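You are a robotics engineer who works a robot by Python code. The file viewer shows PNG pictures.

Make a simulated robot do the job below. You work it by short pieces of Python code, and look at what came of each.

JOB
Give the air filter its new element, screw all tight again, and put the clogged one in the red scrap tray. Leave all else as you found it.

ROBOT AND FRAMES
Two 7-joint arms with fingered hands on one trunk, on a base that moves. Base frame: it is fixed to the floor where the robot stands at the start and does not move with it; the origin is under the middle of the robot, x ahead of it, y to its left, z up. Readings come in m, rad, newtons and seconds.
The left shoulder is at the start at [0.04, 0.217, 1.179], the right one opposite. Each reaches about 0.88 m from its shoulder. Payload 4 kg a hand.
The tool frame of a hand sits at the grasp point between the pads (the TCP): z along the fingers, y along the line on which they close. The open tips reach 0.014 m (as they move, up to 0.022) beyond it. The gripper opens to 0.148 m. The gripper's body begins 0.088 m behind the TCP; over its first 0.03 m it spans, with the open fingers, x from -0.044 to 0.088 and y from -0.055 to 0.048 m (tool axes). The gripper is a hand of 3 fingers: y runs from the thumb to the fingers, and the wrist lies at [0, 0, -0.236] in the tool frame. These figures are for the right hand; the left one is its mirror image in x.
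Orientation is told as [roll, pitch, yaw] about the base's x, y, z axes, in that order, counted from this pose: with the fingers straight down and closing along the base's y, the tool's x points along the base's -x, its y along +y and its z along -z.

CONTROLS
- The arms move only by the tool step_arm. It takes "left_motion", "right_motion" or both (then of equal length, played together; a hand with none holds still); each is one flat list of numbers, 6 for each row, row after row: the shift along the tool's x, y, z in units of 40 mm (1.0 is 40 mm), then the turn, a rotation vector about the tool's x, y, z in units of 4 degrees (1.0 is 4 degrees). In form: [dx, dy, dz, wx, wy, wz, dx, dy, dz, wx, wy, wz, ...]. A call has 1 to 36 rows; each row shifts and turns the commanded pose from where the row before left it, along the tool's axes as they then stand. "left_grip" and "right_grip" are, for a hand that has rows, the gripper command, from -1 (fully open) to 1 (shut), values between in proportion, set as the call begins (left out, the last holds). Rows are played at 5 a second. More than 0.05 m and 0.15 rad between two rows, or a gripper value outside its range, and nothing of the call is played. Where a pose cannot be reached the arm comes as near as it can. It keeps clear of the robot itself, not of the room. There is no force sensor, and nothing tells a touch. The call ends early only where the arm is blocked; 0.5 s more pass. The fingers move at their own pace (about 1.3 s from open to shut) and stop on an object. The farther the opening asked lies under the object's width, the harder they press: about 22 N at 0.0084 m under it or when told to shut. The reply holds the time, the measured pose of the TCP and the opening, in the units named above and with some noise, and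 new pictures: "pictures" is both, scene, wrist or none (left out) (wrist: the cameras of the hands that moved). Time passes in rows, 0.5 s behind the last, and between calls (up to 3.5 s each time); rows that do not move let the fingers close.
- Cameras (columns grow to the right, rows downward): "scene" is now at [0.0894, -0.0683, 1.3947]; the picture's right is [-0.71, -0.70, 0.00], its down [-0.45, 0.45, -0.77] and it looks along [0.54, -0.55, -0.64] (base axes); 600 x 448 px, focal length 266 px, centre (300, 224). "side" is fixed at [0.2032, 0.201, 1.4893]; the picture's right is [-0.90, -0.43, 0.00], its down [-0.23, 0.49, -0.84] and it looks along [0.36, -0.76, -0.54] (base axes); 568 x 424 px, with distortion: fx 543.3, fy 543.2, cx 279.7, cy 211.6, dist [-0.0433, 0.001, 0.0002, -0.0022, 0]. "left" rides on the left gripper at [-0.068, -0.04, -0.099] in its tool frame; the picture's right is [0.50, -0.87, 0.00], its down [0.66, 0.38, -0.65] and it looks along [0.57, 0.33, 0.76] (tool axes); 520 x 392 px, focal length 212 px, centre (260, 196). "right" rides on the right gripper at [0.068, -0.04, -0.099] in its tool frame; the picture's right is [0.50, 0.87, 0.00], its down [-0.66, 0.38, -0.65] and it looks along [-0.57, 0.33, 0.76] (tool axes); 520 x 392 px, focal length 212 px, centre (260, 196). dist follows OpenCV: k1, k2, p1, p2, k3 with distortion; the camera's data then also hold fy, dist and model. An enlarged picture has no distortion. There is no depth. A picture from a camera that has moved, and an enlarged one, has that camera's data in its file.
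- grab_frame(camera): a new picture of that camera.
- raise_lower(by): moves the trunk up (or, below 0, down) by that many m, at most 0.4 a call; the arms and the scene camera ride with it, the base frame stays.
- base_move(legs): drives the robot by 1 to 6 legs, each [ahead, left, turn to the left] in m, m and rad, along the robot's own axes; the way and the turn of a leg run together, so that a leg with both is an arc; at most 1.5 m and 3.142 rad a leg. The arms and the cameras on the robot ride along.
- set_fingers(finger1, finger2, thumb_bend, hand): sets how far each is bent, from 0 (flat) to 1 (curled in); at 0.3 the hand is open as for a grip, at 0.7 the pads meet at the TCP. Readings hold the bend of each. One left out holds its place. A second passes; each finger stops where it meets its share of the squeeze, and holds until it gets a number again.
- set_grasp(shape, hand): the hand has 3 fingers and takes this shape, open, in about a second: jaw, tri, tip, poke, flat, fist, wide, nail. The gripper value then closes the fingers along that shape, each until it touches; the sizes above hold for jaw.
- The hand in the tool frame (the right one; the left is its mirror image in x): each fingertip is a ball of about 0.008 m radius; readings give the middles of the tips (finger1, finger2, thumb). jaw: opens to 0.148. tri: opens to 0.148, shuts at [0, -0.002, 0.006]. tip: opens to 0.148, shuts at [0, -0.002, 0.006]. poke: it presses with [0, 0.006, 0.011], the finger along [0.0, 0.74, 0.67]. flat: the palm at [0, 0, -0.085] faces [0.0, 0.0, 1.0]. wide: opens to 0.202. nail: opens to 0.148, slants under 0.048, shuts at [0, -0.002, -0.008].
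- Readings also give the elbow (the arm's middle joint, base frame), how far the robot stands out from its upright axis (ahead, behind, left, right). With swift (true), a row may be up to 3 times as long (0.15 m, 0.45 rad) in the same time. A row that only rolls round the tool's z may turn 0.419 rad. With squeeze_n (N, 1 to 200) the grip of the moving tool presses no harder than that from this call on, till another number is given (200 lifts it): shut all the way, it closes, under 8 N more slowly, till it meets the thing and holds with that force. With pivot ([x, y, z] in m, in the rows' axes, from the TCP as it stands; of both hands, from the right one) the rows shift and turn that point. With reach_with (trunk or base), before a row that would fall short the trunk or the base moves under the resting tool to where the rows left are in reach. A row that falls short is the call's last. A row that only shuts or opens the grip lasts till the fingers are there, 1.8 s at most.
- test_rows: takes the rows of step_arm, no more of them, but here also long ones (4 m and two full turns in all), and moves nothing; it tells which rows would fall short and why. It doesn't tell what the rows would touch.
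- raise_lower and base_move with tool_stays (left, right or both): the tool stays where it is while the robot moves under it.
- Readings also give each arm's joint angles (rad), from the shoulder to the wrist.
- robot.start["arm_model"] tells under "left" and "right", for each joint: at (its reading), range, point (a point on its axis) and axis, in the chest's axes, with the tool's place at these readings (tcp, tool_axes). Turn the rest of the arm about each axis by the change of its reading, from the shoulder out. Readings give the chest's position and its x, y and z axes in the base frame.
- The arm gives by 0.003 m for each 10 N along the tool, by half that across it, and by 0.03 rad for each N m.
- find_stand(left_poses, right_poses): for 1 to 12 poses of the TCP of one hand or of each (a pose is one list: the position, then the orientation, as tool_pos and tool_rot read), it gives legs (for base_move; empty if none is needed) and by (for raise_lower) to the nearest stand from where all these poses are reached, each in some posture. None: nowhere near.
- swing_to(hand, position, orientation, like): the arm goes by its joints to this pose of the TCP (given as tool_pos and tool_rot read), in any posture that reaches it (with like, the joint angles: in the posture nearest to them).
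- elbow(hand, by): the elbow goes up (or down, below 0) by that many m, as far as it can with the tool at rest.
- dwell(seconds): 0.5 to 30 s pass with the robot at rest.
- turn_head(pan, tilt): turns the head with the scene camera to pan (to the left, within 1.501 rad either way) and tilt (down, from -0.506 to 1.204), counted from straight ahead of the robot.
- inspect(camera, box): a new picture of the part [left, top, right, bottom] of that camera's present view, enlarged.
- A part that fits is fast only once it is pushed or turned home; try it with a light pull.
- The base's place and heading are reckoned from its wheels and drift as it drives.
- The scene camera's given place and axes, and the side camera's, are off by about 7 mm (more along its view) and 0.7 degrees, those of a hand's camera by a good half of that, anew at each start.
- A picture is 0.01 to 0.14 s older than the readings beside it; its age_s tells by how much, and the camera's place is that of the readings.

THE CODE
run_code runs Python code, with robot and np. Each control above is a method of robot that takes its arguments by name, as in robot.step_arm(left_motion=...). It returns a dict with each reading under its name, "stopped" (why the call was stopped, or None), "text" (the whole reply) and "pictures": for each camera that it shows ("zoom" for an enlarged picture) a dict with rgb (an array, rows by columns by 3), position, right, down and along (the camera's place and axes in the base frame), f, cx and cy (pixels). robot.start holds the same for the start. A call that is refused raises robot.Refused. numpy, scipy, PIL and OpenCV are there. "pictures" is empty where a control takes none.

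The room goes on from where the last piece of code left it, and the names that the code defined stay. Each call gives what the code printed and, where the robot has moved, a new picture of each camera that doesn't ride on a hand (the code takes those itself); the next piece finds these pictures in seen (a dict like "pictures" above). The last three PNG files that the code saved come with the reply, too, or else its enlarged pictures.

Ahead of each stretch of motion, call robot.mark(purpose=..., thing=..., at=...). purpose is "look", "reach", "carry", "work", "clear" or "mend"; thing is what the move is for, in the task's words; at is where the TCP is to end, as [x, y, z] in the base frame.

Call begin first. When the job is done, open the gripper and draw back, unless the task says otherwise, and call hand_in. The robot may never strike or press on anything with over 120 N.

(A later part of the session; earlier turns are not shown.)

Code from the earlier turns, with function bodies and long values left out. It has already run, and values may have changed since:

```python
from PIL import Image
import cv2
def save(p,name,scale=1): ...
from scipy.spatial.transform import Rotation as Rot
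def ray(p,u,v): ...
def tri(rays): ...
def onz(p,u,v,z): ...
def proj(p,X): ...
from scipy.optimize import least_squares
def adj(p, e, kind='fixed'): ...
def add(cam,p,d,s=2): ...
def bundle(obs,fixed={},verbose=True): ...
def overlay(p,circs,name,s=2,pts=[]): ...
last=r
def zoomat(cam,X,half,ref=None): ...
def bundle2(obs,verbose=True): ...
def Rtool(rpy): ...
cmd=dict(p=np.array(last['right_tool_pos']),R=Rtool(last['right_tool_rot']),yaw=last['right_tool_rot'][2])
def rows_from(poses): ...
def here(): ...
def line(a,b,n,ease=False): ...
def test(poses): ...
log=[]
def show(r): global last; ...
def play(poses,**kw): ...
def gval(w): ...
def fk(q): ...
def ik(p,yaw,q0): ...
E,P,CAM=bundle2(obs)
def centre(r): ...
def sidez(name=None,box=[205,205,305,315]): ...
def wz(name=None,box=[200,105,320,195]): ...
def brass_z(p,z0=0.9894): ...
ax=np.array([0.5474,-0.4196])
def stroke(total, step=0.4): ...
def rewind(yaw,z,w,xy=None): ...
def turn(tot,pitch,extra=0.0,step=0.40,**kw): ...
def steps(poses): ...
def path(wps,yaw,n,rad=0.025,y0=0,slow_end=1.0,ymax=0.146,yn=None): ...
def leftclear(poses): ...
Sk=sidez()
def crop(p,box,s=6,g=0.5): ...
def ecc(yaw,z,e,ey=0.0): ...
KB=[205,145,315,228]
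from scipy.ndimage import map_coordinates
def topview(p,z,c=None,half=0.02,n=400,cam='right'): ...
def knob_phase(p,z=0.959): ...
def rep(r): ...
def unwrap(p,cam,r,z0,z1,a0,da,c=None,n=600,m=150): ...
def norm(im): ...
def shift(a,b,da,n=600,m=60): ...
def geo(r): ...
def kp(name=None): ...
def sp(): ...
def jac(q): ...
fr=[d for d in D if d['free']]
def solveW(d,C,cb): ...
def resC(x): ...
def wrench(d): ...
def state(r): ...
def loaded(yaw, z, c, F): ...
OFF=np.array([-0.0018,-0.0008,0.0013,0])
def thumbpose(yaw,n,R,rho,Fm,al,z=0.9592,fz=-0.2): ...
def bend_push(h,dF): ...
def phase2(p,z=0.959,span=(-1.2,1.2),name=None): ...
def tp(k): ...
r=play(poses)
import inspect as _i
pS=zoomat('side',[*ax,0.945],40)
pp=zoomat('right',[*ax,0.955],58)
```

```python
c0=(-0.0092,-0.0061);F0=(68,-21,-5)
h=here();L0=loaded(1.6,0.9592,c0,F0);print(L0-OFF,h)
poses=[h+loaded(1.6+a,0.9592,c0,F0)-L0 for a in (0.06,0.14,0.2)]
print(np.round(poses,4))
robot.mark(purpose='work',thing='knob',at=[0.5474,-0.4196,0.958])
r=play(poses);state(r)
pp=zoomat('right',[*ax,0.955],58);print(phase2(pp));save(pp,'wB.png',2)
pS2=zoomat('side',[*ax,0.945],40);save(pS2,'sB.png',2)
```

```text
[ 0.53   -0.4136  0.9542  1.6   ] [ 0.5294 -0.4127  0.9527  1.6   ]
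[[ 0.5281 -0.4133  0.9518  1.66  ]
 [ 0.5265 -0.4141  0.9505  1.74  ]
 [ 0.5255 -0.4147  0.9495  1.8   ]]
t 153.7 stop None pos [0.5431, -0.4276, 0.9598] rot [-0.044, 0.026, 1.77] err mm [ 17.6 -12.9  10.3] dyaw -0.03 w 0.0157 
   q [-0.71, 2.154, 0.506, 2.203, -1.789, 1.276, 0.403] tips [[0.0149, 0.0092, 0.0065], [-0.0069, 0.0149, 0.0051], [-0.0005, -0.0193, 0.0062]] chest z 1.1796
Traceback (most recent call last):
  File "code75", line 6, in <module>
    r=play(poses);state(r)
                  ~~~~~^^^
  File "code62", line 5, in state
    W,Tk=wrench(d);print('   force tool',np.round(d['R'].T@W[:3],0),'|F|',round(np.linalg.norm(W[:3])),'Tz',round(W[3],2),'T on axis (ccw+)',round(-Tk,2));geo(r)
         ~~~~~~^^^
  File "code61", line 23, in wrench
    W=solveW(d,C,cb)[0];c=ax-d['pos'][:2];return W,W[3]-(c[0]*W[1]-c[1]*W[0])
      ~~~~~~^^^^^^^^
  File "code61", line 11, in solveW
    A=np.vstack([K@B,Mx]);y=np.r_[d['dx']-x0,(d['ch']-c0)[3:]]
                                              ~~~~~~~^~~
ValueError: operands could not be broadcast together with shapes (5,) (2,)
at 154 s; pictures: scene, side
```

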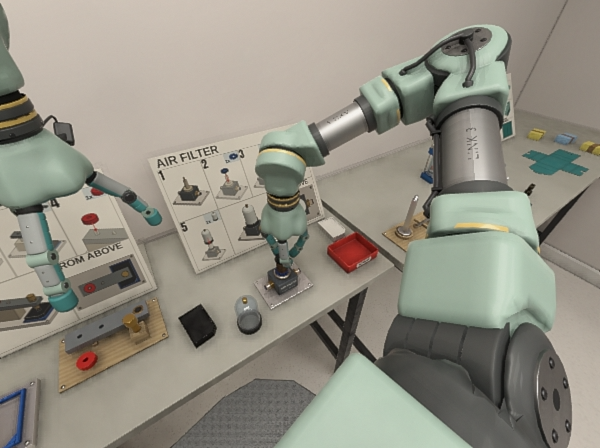

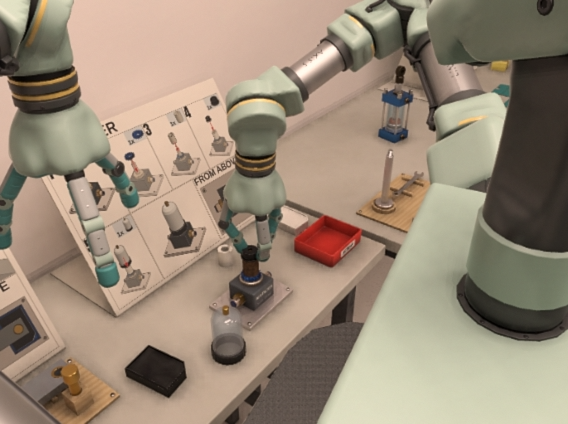

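```python
pp=zoomat('right',[*ax,0.955],58);print(phase2(pp));save(pp,'wB.png',2)
pS2=zoomat('side',[*ax,0.945],40);save(pS2,'sB.png',2)
geo(last)
import linecache
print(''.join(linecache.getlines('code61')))
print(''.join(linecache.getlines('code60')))
```

```text
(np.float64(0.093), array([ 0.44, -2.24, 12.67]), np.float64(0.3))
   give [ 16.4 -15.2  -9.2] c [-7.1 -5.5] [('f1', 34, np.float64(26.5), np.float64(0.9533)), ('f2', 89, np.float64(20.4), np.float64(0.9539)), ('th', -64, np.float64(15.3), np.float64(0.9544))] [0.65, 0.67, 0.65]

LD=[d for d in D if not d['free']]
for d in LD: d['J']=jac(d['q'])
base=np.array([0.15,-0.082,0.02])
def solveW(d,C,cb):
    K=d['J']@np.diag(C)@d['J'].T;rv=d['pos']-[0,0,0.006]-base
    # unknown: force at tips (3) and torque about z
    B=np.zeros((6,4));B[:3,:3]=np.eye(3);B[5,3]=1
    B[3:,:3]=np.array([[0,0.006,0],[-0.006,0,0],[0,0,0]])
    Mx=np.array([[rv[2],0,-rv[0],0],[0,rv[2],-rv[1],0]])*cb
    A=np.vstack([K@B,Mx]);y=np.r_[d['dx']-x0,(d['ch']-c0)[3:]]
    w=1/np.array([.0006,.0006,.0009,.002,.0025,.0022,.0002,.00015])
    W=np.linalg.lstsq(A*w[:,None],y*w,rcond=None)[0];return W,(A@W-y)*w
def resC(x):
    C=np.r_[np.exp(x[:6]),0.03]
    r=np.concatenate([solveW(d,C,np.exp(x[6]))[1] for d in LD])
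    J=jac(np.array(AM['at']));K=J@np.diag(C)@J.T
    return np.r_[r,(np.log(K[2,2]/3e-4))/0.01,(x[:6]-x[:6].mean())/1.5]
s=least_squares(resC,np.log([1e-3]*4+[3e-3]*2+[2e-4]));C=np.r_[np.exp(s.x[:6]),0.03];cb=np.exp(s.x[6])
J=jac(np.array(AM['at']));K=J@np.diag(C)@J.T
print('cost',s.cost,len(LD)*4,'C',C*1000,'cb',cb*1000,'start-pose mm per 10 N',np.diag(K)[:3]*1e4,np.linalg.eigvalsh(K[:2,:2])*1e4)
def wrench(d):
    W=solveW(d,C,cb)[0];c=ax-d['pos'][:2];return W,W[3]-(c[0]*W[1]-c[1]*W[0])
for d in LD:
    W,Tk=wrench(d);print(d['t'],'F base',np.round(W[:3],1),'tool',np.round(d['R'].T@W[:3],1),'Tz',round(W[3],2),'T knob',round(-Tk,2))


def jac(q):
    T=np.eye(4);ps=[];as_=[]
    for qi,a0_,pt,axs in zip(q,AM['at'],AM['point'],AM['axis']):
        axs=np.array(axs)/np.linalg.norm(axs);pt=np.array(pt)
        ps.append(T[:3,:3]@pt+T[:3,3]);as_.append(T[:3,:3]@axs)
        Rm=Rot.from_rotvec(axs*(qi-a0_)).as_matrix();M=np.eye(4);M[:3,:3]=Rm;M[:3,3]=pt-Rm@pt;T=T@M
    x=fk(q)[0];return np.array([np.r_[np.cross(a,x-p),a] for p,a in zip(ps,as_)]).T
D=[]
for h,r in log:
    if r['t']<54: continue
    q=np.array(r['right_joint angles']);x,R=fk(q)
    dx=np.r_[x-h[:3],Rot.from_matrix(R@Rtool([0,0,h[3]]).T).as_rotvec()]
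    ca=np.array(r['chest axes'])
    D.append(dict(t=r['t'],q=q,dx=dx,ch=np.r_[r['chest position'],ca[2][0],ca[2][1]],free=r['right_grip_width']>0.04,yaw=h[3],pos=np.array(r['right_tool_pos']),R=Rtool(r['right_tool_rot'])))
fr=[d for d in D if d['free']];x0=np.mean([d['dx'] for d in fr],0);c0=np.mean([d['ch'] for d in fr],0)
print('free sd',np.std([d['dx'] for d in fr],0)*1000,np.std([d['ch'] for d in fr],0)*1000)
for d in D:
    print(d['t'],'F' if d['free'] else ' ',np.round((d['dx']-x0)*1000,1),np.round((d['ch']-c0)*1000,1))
at 154 s; pictures: wB.png, sB.png
```

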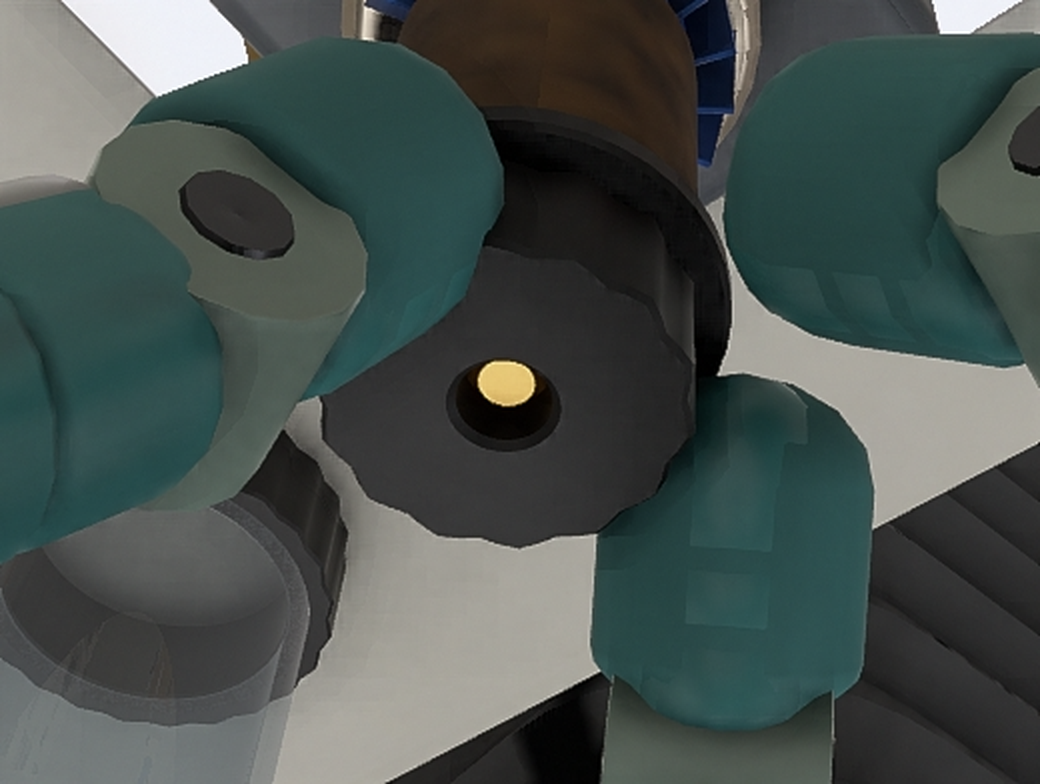

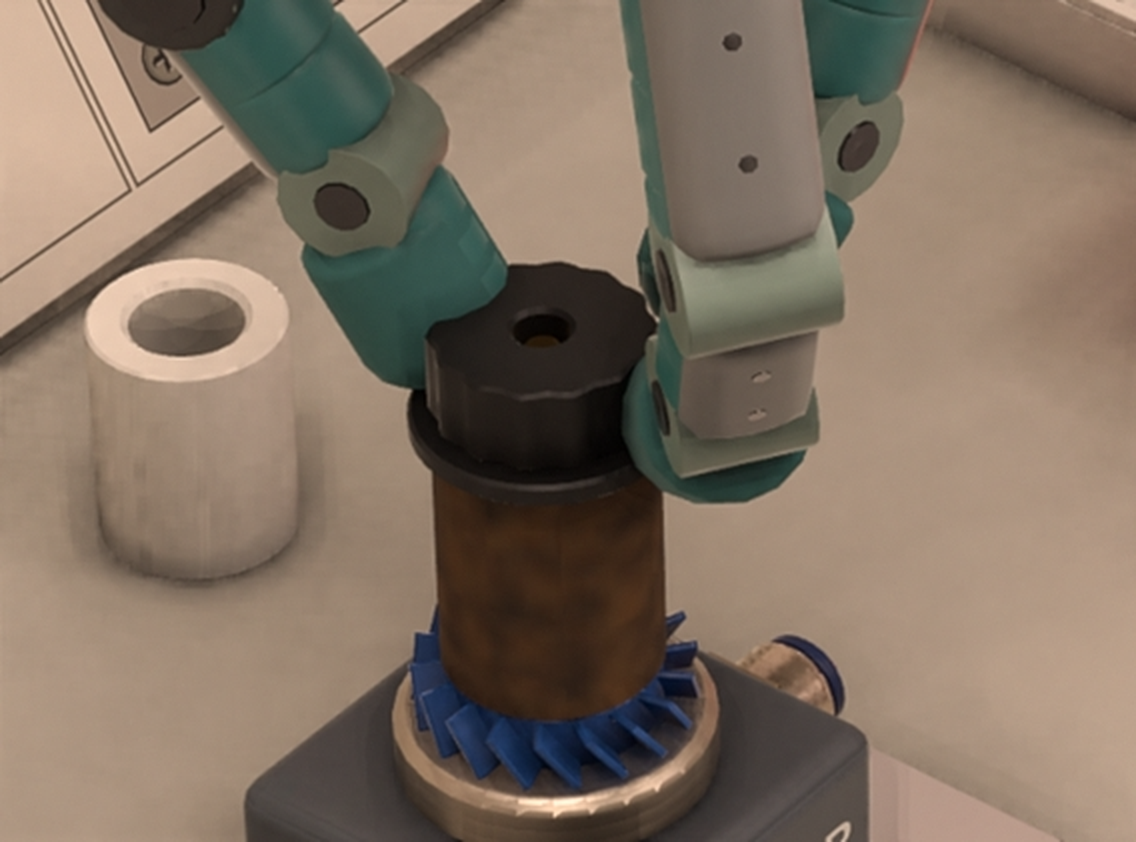

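```python
c0=np.mean([d['ch'] for d in fr],0)
for h,r in log[-5:]:
    q=np.array(r['right_joint angles']);x,R=fk(q);ca=np.array(r['chest axes'])
    d=dict(q=q,dx=np.r_[x-h[:3],Rot.from_matrix(R@Rtool([0,0,h[3]]).T).as_rotvec()],ch=np.r_[r['chest position'],ca[2][0],ca[2][1]],pos=np.array(r['right_tool_pos']),R=Rtool(r['right_tool_rot']),J=jac(q))
    W,Tk=wrench(d);print(r['t'],'force tool',np.round(d['R'].T@W[:3],0),'|F|',round(np.linalg.norm(W[:3])),'Tz',round(W[3],2),'T on axis',round(-Tk,2))
state(last)
for h,r in log:
    if r['t']>54: print(r['t'],np.round(h,4),r['right_grip_width'],r['right_shape'],r['right_bend'],r['right_tool_pos'])
```

```text
149.3 force tool [ 53. -21. -16.] |F| 59 Tz -0.88 T on axis 0.24
150.4 force tool [ 60. -10. -10.] |F| 62 Tz -0.86 T on axis 0.3
151.5 force tool [58. -9. -1.] |F| 59 Tz -0.72 T on axis 0.45
152.8 force tool [ 68. -21.  -5.] |F| 72 Tz -1.36 T on axis 0.74
153.7 force tool [ 57. -24.  -3.] |F| 62 Tz -1.28 T on axis 0.78
   force tool [ 57. -24.  -3.] |F| 62 Tz -1.28 T on axis (ccw+) 0.78
   give [ 16.4 -15.2  -9.2] c [-7.1 -5.5] [('f1', 34, np.float64(26.5), np.float64(0.9533)), ('f2', 89, np.float64(20.4), np.float64(0.9539)), ('th', -64, np.float64(15.3), np.float64(0.9544))] [0.65, 0.67, 0.65]
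54.7 [ 0.5474 -0.4196  0.988   0.1   ] 0.0609 jaw [0.54, 0.53, 0.54] [0.5471, -0.42, 0.9873]
56.2 [ 0.5474 -0.4196  0.96   -0.62  ] 0.0428 jaw [0.58, 0.58, 0.58] [0.5468, -0.4193, 0.9613]
57.6 [ 0.5474 -0.4196  0.96   -0.62  ] 0.0218 jaw [0.65, 0.65, 0.64] [0.5469, -0.4197, 0.9613]
61.4 [ 0.5474 -0.4196  0.9614  4.83  ] 0.0075 jaw [0.77, 0.73, 0.68] [0.5405, -0.415, 0.9694]
67.2 [ 0.5474 -0.4196  0.9694  4.83  ] 0.0455 jaw [0.58, 0.58, 0.58] [0.5491, -0.4201, 0.9711]
70.7 [ 0.5474 -0.4196  0.956  -0.62  ] 0.0464 jaw [0.57, 0.58, 0.57] [0.5472, -0.421, 0.9575]
72.5 [ 0.5474 -0.4196  0.956  -0.62  ] 0.0266 jaw [0.65, 0.66, 0.63] [0.5477, -0.4199, 0.9585]
73.6 [ 0.5474 -0.4196  0.956  -0.4   ] 0.0261 jaw [0.66, 0.66, 0.63] [0.5464, -0.4195, 0.9597]
74.5 [ 0.5474 -0.4196  0.956  -0.24  ] 0.0262 jaw [0.66, 0.65, 0.63] [0.546, -0.4196, 0.9596]
75.2 [ 0.5474 -0.4196  0.954  -0.1   ] 0.0263 jaw [0.67, 0.66, 0.63] [0.5462, -0.42, 0.9585]
76.6 [ 0.5441 -0.4173  0.9507 -0.62  ] 0.0517 jaw [0.56, 0.56, 0.56] [0.5433, -0.418, 0.9524]
78.2 [ 0.5441 -0.4173  0.9507 -0.62  ] 0.0253 jaw [0.66, 0.61, 0.63] [0.5434, -0.418, 0.9516]
79.6 [ 0.5436 -0.4183  0.9507 -0.32  ] 0.0231 jaw [0.68, 0.64, 0.64] [0.5431, -0.4191, 0.945]
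81.1 [ 0.5417 -0.4155  0.9565 -0.62  ] 0.0539 jaw [0.55, 0.55, 0.56] [0.5404, -0.4156, 0.9586]
82.4 [ 0.5417 -0.4155  0.9565 -0.62  ] 0.0088 fingers [0.66, 0.58, 0.68] [0.5396, -0.418, 0.9607]
83.6 [ 0.5408 -0.4174  0.9565 -0.32  ] 0.0071 fingers [0.68, 0.58, 0.69] [0.5375, -0.4181, 0.96]
84.6 [ 0.5405 -0.4188  0.9565 -0.12  ] 0.0043 fingers [0.69, 0.57, 0.69] [0.5363, -0.4195, 0.9604]
85.8 [ 0.5474 -0.4196  0.957   0.08  ] 0.055 jaw [0.56, 0.55, 0.55] [0.5472, -0.4191, 0.9579]
87.5 [ 0.5474 -0.4196  0.957   0.08  ] 0.0257 jaw [0.64, 0.64, 0.62] [0.547, -0.4194, 0.9584]
88.9 [ 0.5474 -0.4196  0.957  -0.22  ] 0.0257 jaw [0.65, 0.65, 0.63] [0.5465, -0.4187, 0.96]
90.3 [ 0.5474 -0.4196  0.957  -0.08  ] 0.0246 jaw [0.65, 0.66, 0.63] [0.5467, -0.4184, 0.9604]
91.7 [ 0.5433 -0.4167  0.9545 -0.62  ] 0.049 jaw [0.57, 0.56, 0.57] [0.5424, -0.417, 0.9569]
93.3 [ 0.5433 -0.4167  0.9545 -0.62  ] 0.0276 jaw [0.66, 0.61, 0.62] [0.5429, -0.4167, 0.9574]
94.2 [ 0.5462 -0.4126  0.952  -0.62  ] 0.0281 jaw [0.69, 0.63, 0.62] [0.5448, -0.4151, 0.959]
95.1 [ 0.541 -0.42   0.952 -0.62 ] 0.0277 jaw [0.68, 0.62, 0.63] [0.5418, -0.4176, 0.9578]
96.4 [ 0.5431 -0.4164  0.953  -0.26  ] 0.0292 jaw [0.68, 0.63, 0.62] [0.5421, -0.4173, 0.9587]
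96.8 [ 0.5431 -0.4164  0.953  -0.26  ] 0.0291 jaw [0.68, 0.63, 0.62] [0.542, -0.4172, 0.9586]
98.0 [ 0.5383 -0.4135  0.958  -0.59  ] 0.0593 jaw [0.55, 0.53, 0.54] [0.5374, -0.4134, 0.9599]
99.4 [ 0.5383 -0.4135  0.958  -0.59  ] 0.0109 fingers [0.65, 0.58, 0.69] [0.5355, -0.4165, 0.9595]
100.8 [ 0.5403 -0.4154  0.958  -0.29  ] 0.01 fingers [0.65, 0.57, 0.7] [0.5351, -0.4183, 0.96]
102.2 [ 0.5456 -0.4174  0.958  -0.09  ] 0.0089 fingers [0.65, 0.56, 0.69] [0.5333, -0.4207, 0.9594]
103.3 [ 0.5453 -0.422   0.958  -0.03  ] 0.0068 fingers [0.65, 0.54, 0.69] [0.5326, -0.4239, 0.958]
106.3 [ 0.5453 -0.422   0.958  -0.03  ] 0.0068 fingers [0.65, 0.54, 0.69] [0.5326, -0.4239, 0.958]
107.2 [ 0.5343 -0.4227  0.958  -0.03  ] 0.0064 fingers [0.65, 0.54, 0.7] [0.5321, -0.4243, 0.9578]
108.5 [ 0.5474 -0.4196  0.958   0.1   ] 0.0658 jaw [0.54, 0.52, 0.52] [0.5485, -0.4207, 0.9585]
109.8 [ 0.5438 -0.4179  0.943  -0.45  ] 0.0544 jaw [0.55, 0.55, 0.55] [0.5434, -0.4178, 0.9448]
111.4 [ 0.5438 -0.4179  0.943  -0.45  ] 0.0238 jaw [0.65, 0.61, 0.64] [0.5433, -0.4177, 0.9447]
113.2 [ 0.5434 -0.4196  0.9535  0.    ] 0.0211 jaw [0.67, 0.62, 0.65] [0.5413, -0.4211, 0.9465]
115.2 [ 0.5501 -0.4226  0.9535 -0.83  ] 0.0202 jaw [0.63, 0.69, 0.64] [0.5499, -0.4244, 0.9461]
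116.8 [ 0.5438 -0.409   0.945  -0.68  ] 0.0626 jaw [0.53, 0.53, 0.53] [0.5443, -0.4081, 0.9454]
118.1 [ 0.5438 -0.409   0.945  -0.68  ] 0.0233 fingers [0.6, 0.6, 0.68] [0.5399, -0.411, 0.9447]
119.2 [ 0.5484 -0.413   0.95   -0.62  ] 0.0219 fingers [0.6, 0.6, 0.68] [0.54, -0.4144, 0.9469]
120.5 [ 0.5505 -0.4178  0.95   -0.46  ] 0.0225 fingers [0.6, 0.61, 0.68] [0.541, -0.4183, 0.9478]
121.3 [ 0.5425 -0.416   0.947  -0.46  ] 0.02 fingers [0.6, 0.59, 0.7] [0.5388, -0.4188, 0.9471]
122.6 [ 0.5447 -0.4093  0.959  -0.66  ] 0.0711 jaw [0.48, 0.52, 0.51] [0.5444, -0.4115, 0.9612]
124.1 [ 0.5447 -0.4093  0.959  -0.66  ] 0.0232 fingers [0.6, 0.6, 0.67] [0.5419, -0.4138, 0.9614]
125.9 [ 0.5449 -0.4124  0.958  -0.22  ] 0.0215 fingers [0.6, 0.59, 0.68] [0.5361, -0.4148, 0.9607]
127.0 [ 0.5491 -0.418   0.958  -0.29  ] 0.0202 fingers [0.6, 0.58, 0.68] [0.5377, -0.4191, 0.9598]
131.0 [ 0.5491 -0.418   0.958  -0.29  ] 0.0201 fingers [0.6, 0.58, 0.68] [0.5378, -0.4194, 0.9598]
131.9 [ 0.5397 -0.4173  0.958  -0.29  ] 0.0194 fingers [0.6, 0.58, 0.68] [0.5365, -0.4197, 0.9605]
134.3 [ 0.5427 -0.4159  0.943  -0.66  ] 0.0601 jaw [0.53, 0.53, 0.54] [0.5407, -0.4168, 0.9429]
136.3 [ 0.5427 -0.4159  0.943  -0.66  ] 0.0192 jaw [0.68, 0.6, 0.65] [0.5408, -0.4144, 0.9439]
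137.6 [ 0.5572 -0.4133  0.9568 -0.38  ] 0.0182 jaw [0.69, 0.61, 0.66] [0.5397, -0.4155, 0.9452]
138.9 [ 0.5621 -0.414   0.9602 -0.18  ] 0.0167 jaw [0.67, 0.64, 0.65] [0.5436, -0.4173, 0.9477]
140.3 [ 0.5427 -0.4177  0.945  -0.18  ] 0.0189 jaw [0.68, 0.63, 0.65] [0.5411, -0.4184, 0.9451]
143.7 [ 0.537  -0.4343  0.9522  0.9   ] 0.075 jaw [0.5, 0.49, 0.5] [0.535, -0.4351, 0.9535]
144.8 [ 0.537  -0.4343  0.9522  0.9   ] 0.0118 fingers [0.64, 0.5, 0.68] [0.5352, -0.4351, 0.9535]
146.1 [ 0.5408 -0.4232  0.9562  0.9   ] 0.0107 fingers [0.65, 0.5, 0.68] [0.5402, -0.4297, 0.9591]
147.9 [ 0.5299 -0.4174  0.9525  1.3   ] 0.0117 fingers [0.65, 0.5, 0.68] [0.5379, -0.431, 0.9603]
149.3 [ 0.5299 -0.4174  0.9525  1.3   ] 0.0136 fingers [0.65, 0.63, 0.67] [0.5368, -0.4304, 0.9604]
150.4 [ 0.5382 -0.4158  0.9571  1.3   ] 0.0132 fingers [0.65, 0.63, 0.66] [0.5366, -0.4304, 0.9607]
151.5 [ 0.5453 -0.4155  0.9607  1.3   ] 0.0118 fingers [0.65, 0.64, 0.66] [0.5415, -0.429, 0.9604]
152.8 [ 0.5294 -0.4127  0.9527  1.6   ] 0.0152 fingers [0.65, 0.66, 0.65] [0.541, -0.4286, 0.9601]
153.7 [ 0.5255 -0.4147  0.9495  1.8   ] 0.0157 fingers [0.65, 0.67, 0.65] [0.5431, -0.4276, 0.9598]
at 154 s; pictures: none, as the robot has not moved
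```

```python
N=[sidez() for _ in range(4)]
print(Sk['f'],Sk['cx'],Sk['cy'],N[0]['f'],N[0]['cx'],N[0]['cy'],Sk['rgb'].shape)
A=np.mean([n['rgb'] for n in N],0);B=Sk['rgb'].astype(float)
def sub(im,b): return im[b[1]:b[3],b[0]:b[2]]
b=(215,140,320,240)
out=np.hstack([sub(B,b),sub(A,b)]);out=(255*(out/255)**0.6).astype(np.uint8)
Image.fromarray(out).resize((out.shape[1]*6,out.shape[0]*6),Image.BICUBIC).save('cmp.png')
def shift(a,b_,box):
    ga=a.mean(2);gb=b_.mean(2)
    yy,xx=np.mgrid[box[1]:box[3],box[0]:box[2]]
    def res(x): return (map_coordinates(ga,[yy+x[1],xx+x[0]],order=3)*x[2]+x[3]-gb[yy,xx]).ravel()
    s=least_squares(res,[0,0,1,0],loss='soft_l1',f_scale=3);return np.round(s.x,2)
for nm,box in dict(flange_left=(222,186,244,212),flange_bot=(244,205,275,222),hole=(254,162,276,180),deflector=(222,255,300,300),newel=(138,152,200,180)).items():
    print(nm,shift(A,B,box))
```

```text
2077.3 378.4 25.0 2077.3 378.4 25.0 (421, 568, 3)
flange_left [-0.05 -0.23  0.98  2.11]
flange_bot [ 0.23 -0.28  0.96  1.2 ]
hole [ 0.08 -0.17  1.08  1.25]
deflector [ 0.11  0.01  1.02 -0.45]
newel [ 0.   -0.01  0.93  5.87]
at 154 s; pictures: cmp.png
```

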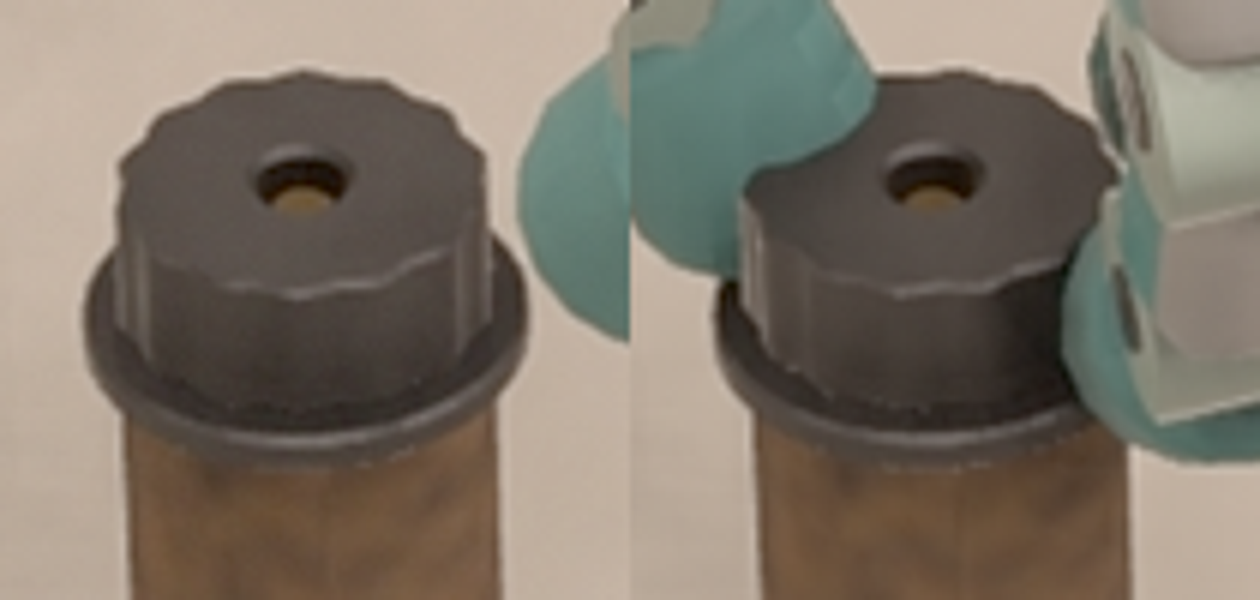

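```python
h=here();cc=(-0.0071,-0.0055)
L0=loaded(1.8,0.9592,cc,(57,-24,-3));print(np.round(h-L0,4))
tg=[loaded(1.8+0.25*u,0.9592,cc,np.array((57,-24,-3))*(1-u)+u*np.array((46,-10,-6))) for u in (0.3,0.7,1.0)]
poses=[h+t-L0 for t in tg]
print(np.round(poses,4))
r=play(poses);state(r)
pp=zoomat('right',[*ax,0.955],58);print(phase2(pp));save(pp,'wB.png',2)
```

```text
[ 0.0005  0.0018 -0.0029 -0.    ]
[[ 0.5266 -0.416   0.9492  1.875 ]
 [ 0.5285 -0.4176  0.9489  1.975 ]
 [ 0.5301 -0.4186  0.9489  2.05  ]]
t 154.7 stop None pos [0.5473, -0.426, 0.9595] rot [-0.04, 0.026, 2.037] err mm [17.2 -7.4 10.6] dyaw -0.013 w 0.0149 
   q [-0.7, 2.154, 0.483, 2.185, -1.761, 1.246, 0.113] tips [[0.0149, 0.0092, 0.0065], [-0.0063, 0.015, 0.0051], [-0.0001, -0.017, 0.0065]] chest z 1.1772
   force tool [ 39. -20.  -0.] |F| 44 Tz -0.84 T on axis (ccw+) 0.61
   give [ 14.6 -12.4  -9.7] c [-5.8 -2.7] [('f1', 30, np.float64(23.9), np.float64(0.953)), ('f2', 92, np.float64(17.7), np.float64(0.9536)), ('th', -68, np.float64(15.4), np.float64(0.9537))] [0.65, 0.67, 0.65]
(np.float64(-0.034), array([ 0.82, -1.02, 12.83]), np.float64(0.31))
at 155 s; pictures: scene, side, wB.png
```

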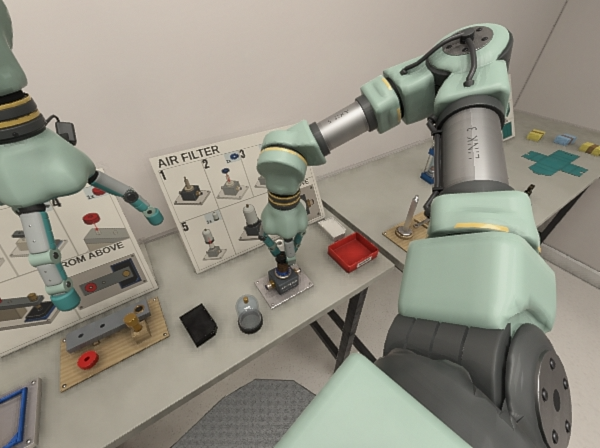

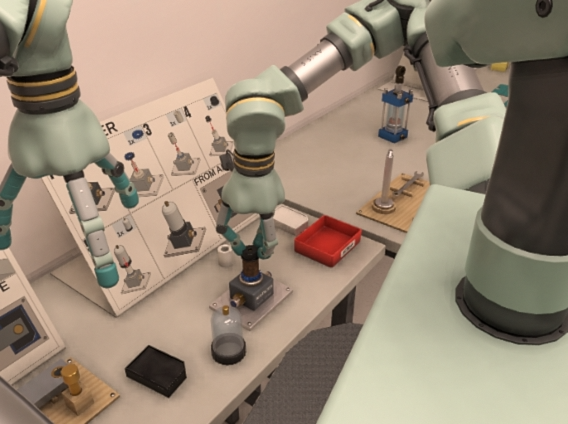

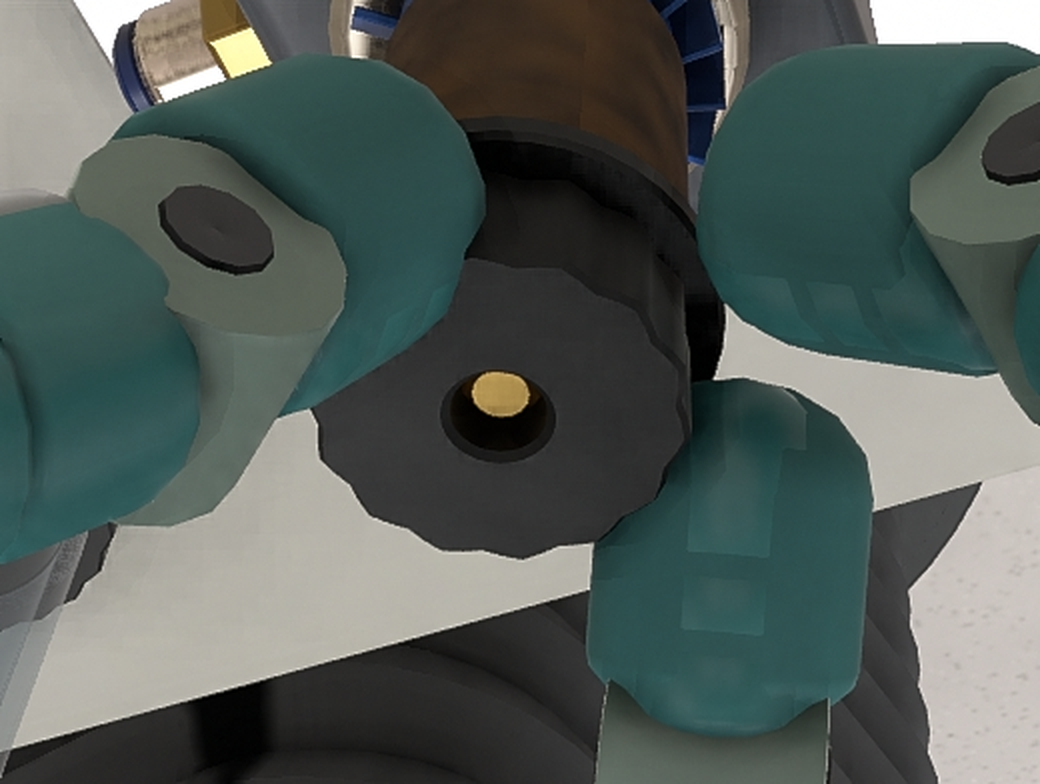

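```python
h=here();cc=(-0.0058,-0.0027);Fa=np.array((39,-20,0));Fb=np.array((18,-6,-3))
L0=loaded(2.05,0.9592,cc,Fa);print(np.round(h-L0,4))
tg=[loaded(2.05+0.45*u,0.9592,cc,Fa*(1-u)+u*Fb) for u in (0.2,0.5,0.8,1.0)]
poses=[h+t-L0 for t in tg]
print(np.round(poses,4))
r=play(poses);state(r)
pp=zoomat('right',[*ax,0.955],58);print(phase2(pp));save(pp,'wB.png',2)
A=np.mean([sidez()['rgb'] for _ in range(4)],0)
for nm,box in dict(flange_bot=(244,205,275,222),hole=(254,162,276,180)).items(): print(nm,shift(A,B,box))
```

```text
[-0.0003  0.0012 -0.0037  0.    ]
[[ 0.5319 -0.4198  0.9489  2.14  ]
 [ 0.5349 -0.4212  0.9492  2.275 ]
 [ 0.5384 -0.4222  0.9499  2.41  ]
 [ 0.5409 -0.4226  0.9505  2.5   ]]
t 155.9 stop None pos [0.5525, -0.4248, 0.9591] rot [-0.015, 0.021, 2.497] err mm [11.6 -2.2  8.6] dyaw -0.003 w 0.0123 
   q [-0.723, 2.18, 0.485, 2.135, -1.705, 1.234, -0.393] tips [[0.0149, 0.0092, 0.0065], [-0.0069, 0.0187, 0.005], [0.0005, -0.0134, 0.0052]] chest z 1.1778
   force tool [ 17. -15.  -0.] |F| 22 Tz -0.39 T on axis (ccw+) 0.27
   give [10.8 -5.3 -8.3] c [-7.3 -1. ] [('f1', 25, np.float64(24.5), np.float64(0.9528)), ('f2', 89, np.float64(19.7), np.float64(0.9537)), ('th', -58, np.float64(14.7), np.float64(0.9541))] [0.65, 0.66, 0.66]
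(np.float64(-0.032), array([ 1.32, -0.65, 12.62]), np.float64(0.29))
flange_bot [ 0.44 -0.43  0.96  0.63]
hole [ 0.02 -0.34  1.23  2.52]
at 156 s; pictures: scene, side, wB.png
```

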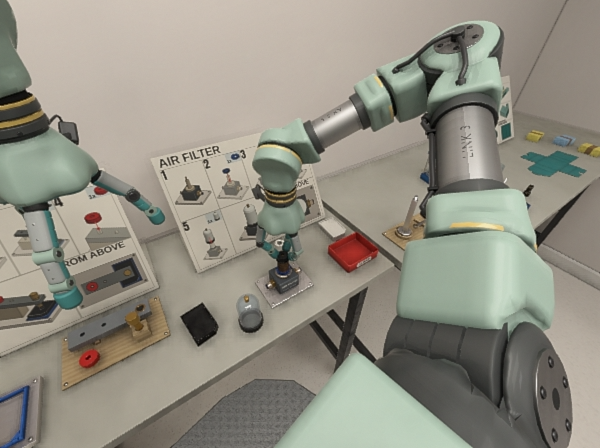

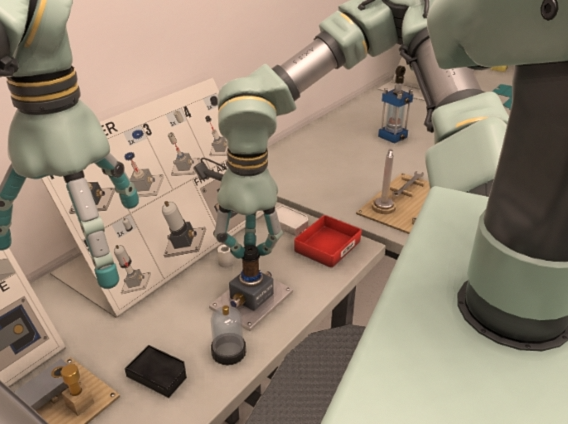

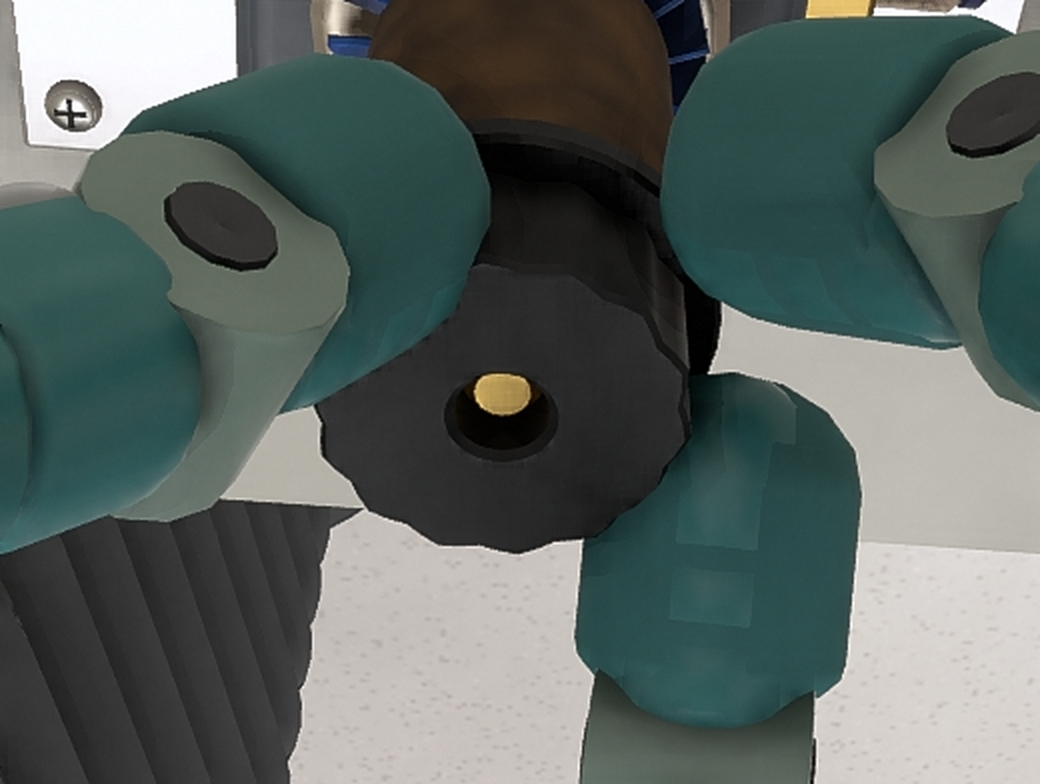

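```python
h=here();cc=(-0.0073,-0.001);Fa=np.array((17,-15,0));Fb=np.array((10,-7,-2))
L0=loaded(2.5,0.9592,cc,Fa);off=h-L0;print(np.round(off,4))
Y=2.5+np.array(stroke(2.35,0.145))
poses=[]
for y in Y:
    u=min(1,(y-2.5)/1.0)
    poses.append(loaded(y,0.9592+0.001*(y-2.5)/6.283,cc,Fa*(1-u)+u*Fb)+off*(1-u)+u*np.array([0.0003,0.0003,-0.002,0]))
print(np.round(poses,4)[[0,4,8,12,-1]],len(poses))
r=play(poses);state(r)
pp=zoomat('right',[*ax,0.955],58);print(phase2(pp));save(pp,'wB.png',2)
N=[sidez() for _ in range(4)];A=np.mean([n['rgb'] for n in N],0);save(N[0],'sB.png',2)
for nm,box in dict(flange_left=(222,186,244,212),flange_bot=(244,205,275,222),hole=(254,162,276,180)).items(): print(nm,shift(A,B,box))
```

```text
[-0.0012  0.0021 -0.0035  0.    ]
[[ 0.5418 -0.4226  0.9507  2.5691]
 [ 0.5484 -0.4216  0.9528  3.1221]
 [ 0.5519 -0.4188  0.9548  3.675 ]
 [ 0.5525 -0.416   0.9563  4.2279]
 [ 0.5513 -0.4141  0.9581  4.85  ]] 18
t 160.1 stop None pos [0.5451, -0.4082, 0.964] rot [-0.01, 0.009, -1.437] err mm [-6.2  5.9  5.9] dyaw -0.004 w 0.0108 
   q [-0.721, 2.253, 0.45, 2.119, -1.606, 1.175, -2.747] tips [[0.0149, 0.0092, 0.0065], [-0.0135, 0.0178, 0.008], [0.001, -0.0121, 0.0085]] chest z 1.178
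   force tool [ 23. -13.  -9.] |F| 28 Tz 0.15 T on axis (ccw+) -0.28
   give [ 6.8 -5.4 -5.8] c [-11.7   0.8] [('f1', 18, np.float64(27.8), np.float64(0.9575)), ('f2', 96, np.float64(17.1), np.float64(0.9557)), ('th', -46, np.float64(18.1), np.float64(0.9556))] [0.65, 0.62, 0.7]
(np.float64(-0.2), array([ 1.79, -0.56, 11.91]), np.float64(0.31))
flange_left [10.6   3.02  1.59  7.24]
flange_bot [-1.42 -0.57  0.44 17.9 ]
hole [-0.55 -0.82  0.94 11.61]
at 160 s; pictures: scene, side, wB.png, sB.png
```

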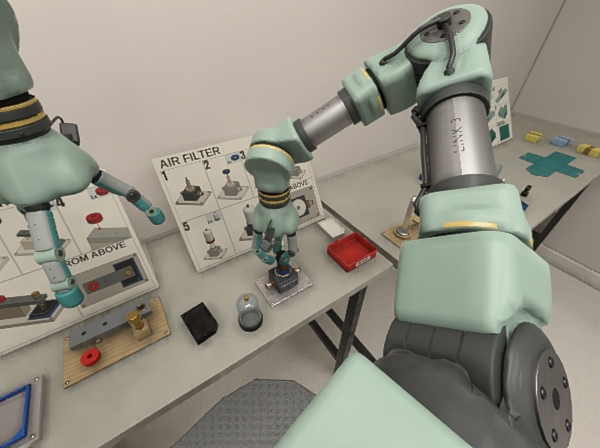

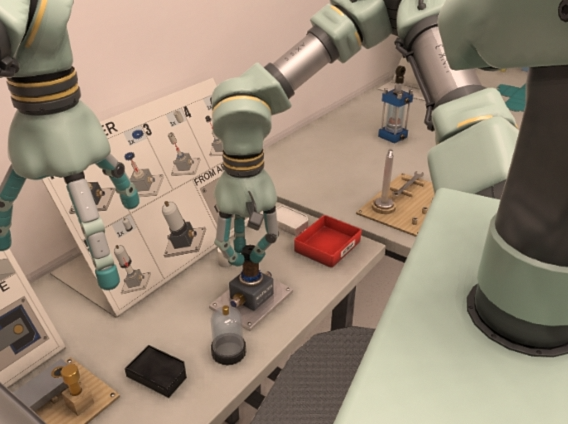

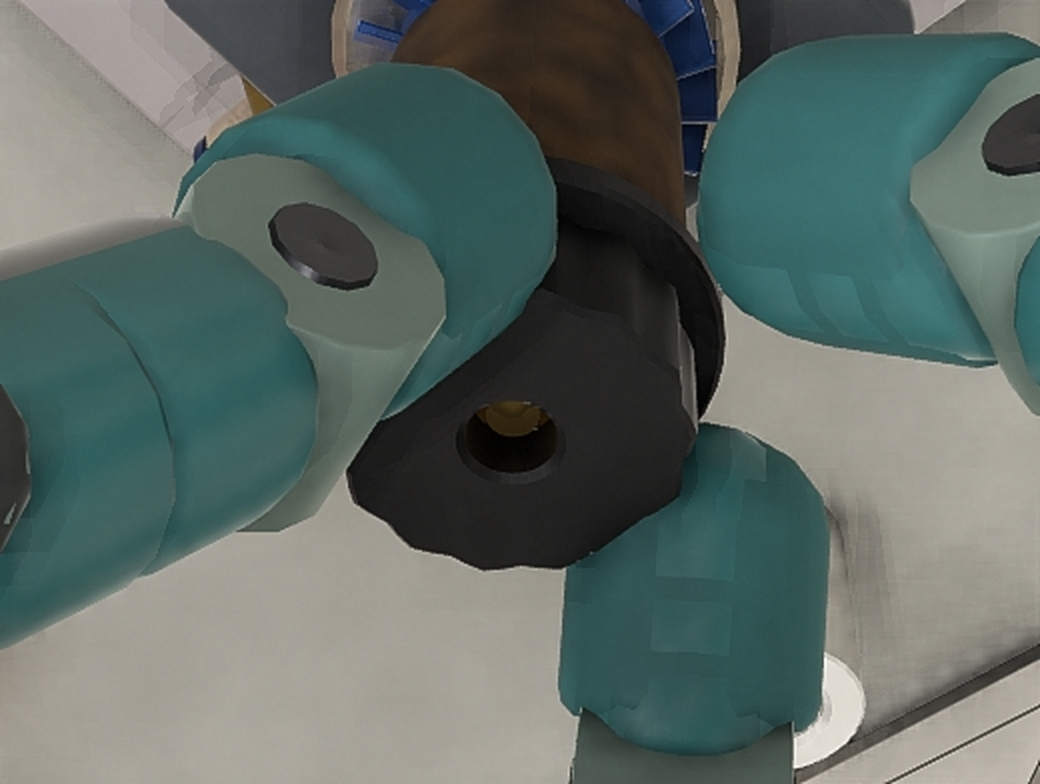

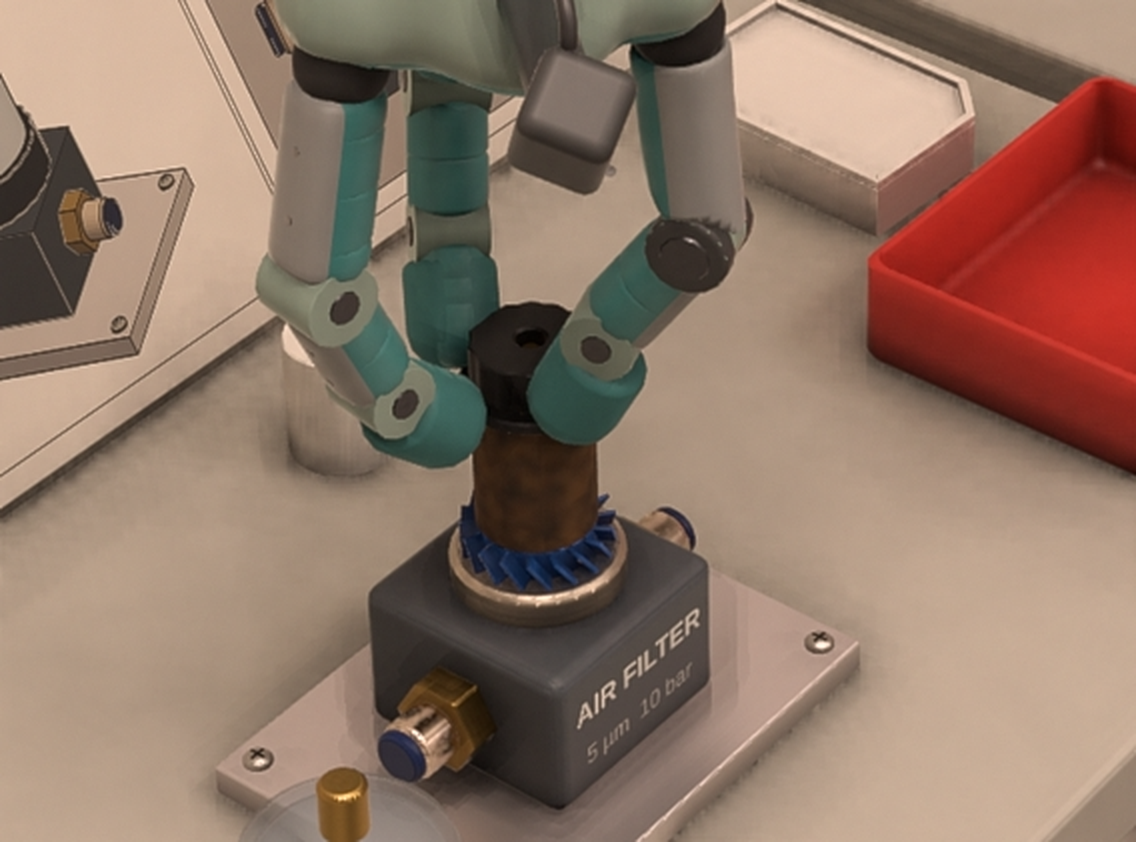

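```python
robot.mark(purpose='work',thing='knob',at=[0.5474,-0.4196,0.958])
h=here();zc=0.9575
e=np.array([*ax,zc,h[3]])
poses=[h+(e-h)*0.5,e+[0,0,0,-0.14]]
y=poses[-1][3];tot=-0.6-y;n=int(np.ceil(abs(tot)/0.40+0.5));w=np.ones(n);w[-1]=0.5
poses+=[np.array([*ax,zc,y+a]) for a in tot*np.cumsum(w)/w.sum()]
r=play(poses,right_grip=gval(0.05))
r=play([here()],right_grip=1,squeeze_n=14);geo(r)
def knob_rise(p,ref=None):
    # rise of the knob (mm) from the hole in its top, in the side camera
    A=p if isinstance(p,np.ndarray) else p['rgb'].astype(float)
    g=A.mean(2).astype(np.float32);t=B.mean(2)[160:178,254:277].astype(np.float32)
    m=cv2.matchTemplate(g[100:185,246:285],t,cv2.TM_CCOEFF_NORMED);j,i=np.unravel_index(m.argmax(),m.shape)
    dj=0.5*(m[j-1,i]-m[j+1,i])/(m[j-1,i]-2*m[j,i]+m[j+1,i]) if 0<j<m.shape[0]-1 else 0
    return round((160-(100+j+dj))/pxmm,2),int(246+i-254),round(float(m.max()),2)
q=CAM('side',Sk);pxmm=(proj(q,[*ax,0.959])-proj(q,[*ax,0.960]))[1];print(pxmm)
p=sidez('sB.png');print(knob_rise(p))
r=turn(5.45,0.001,0.0);geo(r)
p=sidez('sC.png');print(knob_rise(p))
pp=zoomat('right',[*ax,0.955],58);save(pp,'wB.png',2)
```

```text
t 163.8 stop None pos [0.5457, -0.4215, 0.9581] rot [0.0, 0.001, -0.604] err mm [-1.7 -1.9  0.6] dyaw -0.004 w 0.049 
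   q [-0.822, 2.121, 0.639, 2.129, -1.773, 1.379, 2.679] tips [[0.0287, 0.0159, 0.0059], [-0.0294, 0.0173, 0.0063], [-0.0005, -0.0326, 0.0058]] chest z 1.1765
t 165.6 stop None pos [0.5468, -0.4199, 0.9588] rot [0.001, -0.002, -0.601] err mm [-0.6 -0.3  1.3] dyaw -0.001 w 0.0257 
   q [-0.819, 2.121, 0.639, 2.128, -1.772, 1.379, 2.672] tips [[0.0175, 0.01, 0.0062], [-0.0174, 0.0105, 0.0055], [0.0002, -0.0185, 0.0046]] chest z 1.1765
   give [ 0.3 -0.6 -1.3] c [-0.3  0.6] [('f1', 28, np.float64(20.2), np.float64(0.9526)), ('f2', 150, np.float64(19.8), np.float64(0.9533)), ('th', -88, np.float64(19.1), np.float64(0.9542))] [0.64, 0.64, 0.63]
1.9068592129822548
(np.float64(6.71), 0, 0.59)
t 169.2 stop None pos [0.5462, -0.4204, 0.9607] rot [0.003, 0.003, -1.432] err mm [-1.2 -0.8  2.3] dyaw 0.001 w 0.0249 
   q [-0.705, 2.234, 0.424, 2.128, -1.634, 1.168, -2.749] tips [[0.0172, 0.0106, 0.006], [-0.0155, 0.0092, 0.0047], [0.0002, -0.0185, 0.0046]] chest z 1.1802
   give [-0.6 -1.3 -2.3] c [0.6 1.3] [('f1', 29, np.float64(19.0), np.float64(0.9548)), ('f2', 154, np.float64(17.9), np.float64(0.956)), ('th', -91, np.float64(19.8), np.float64(0.956))] [0.64, 0.65, 0.63]
(np.float64(1.19), -1, 0.78)
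at 169 s; pictures: scene, side, sB.png, sC.png, wB.png
```

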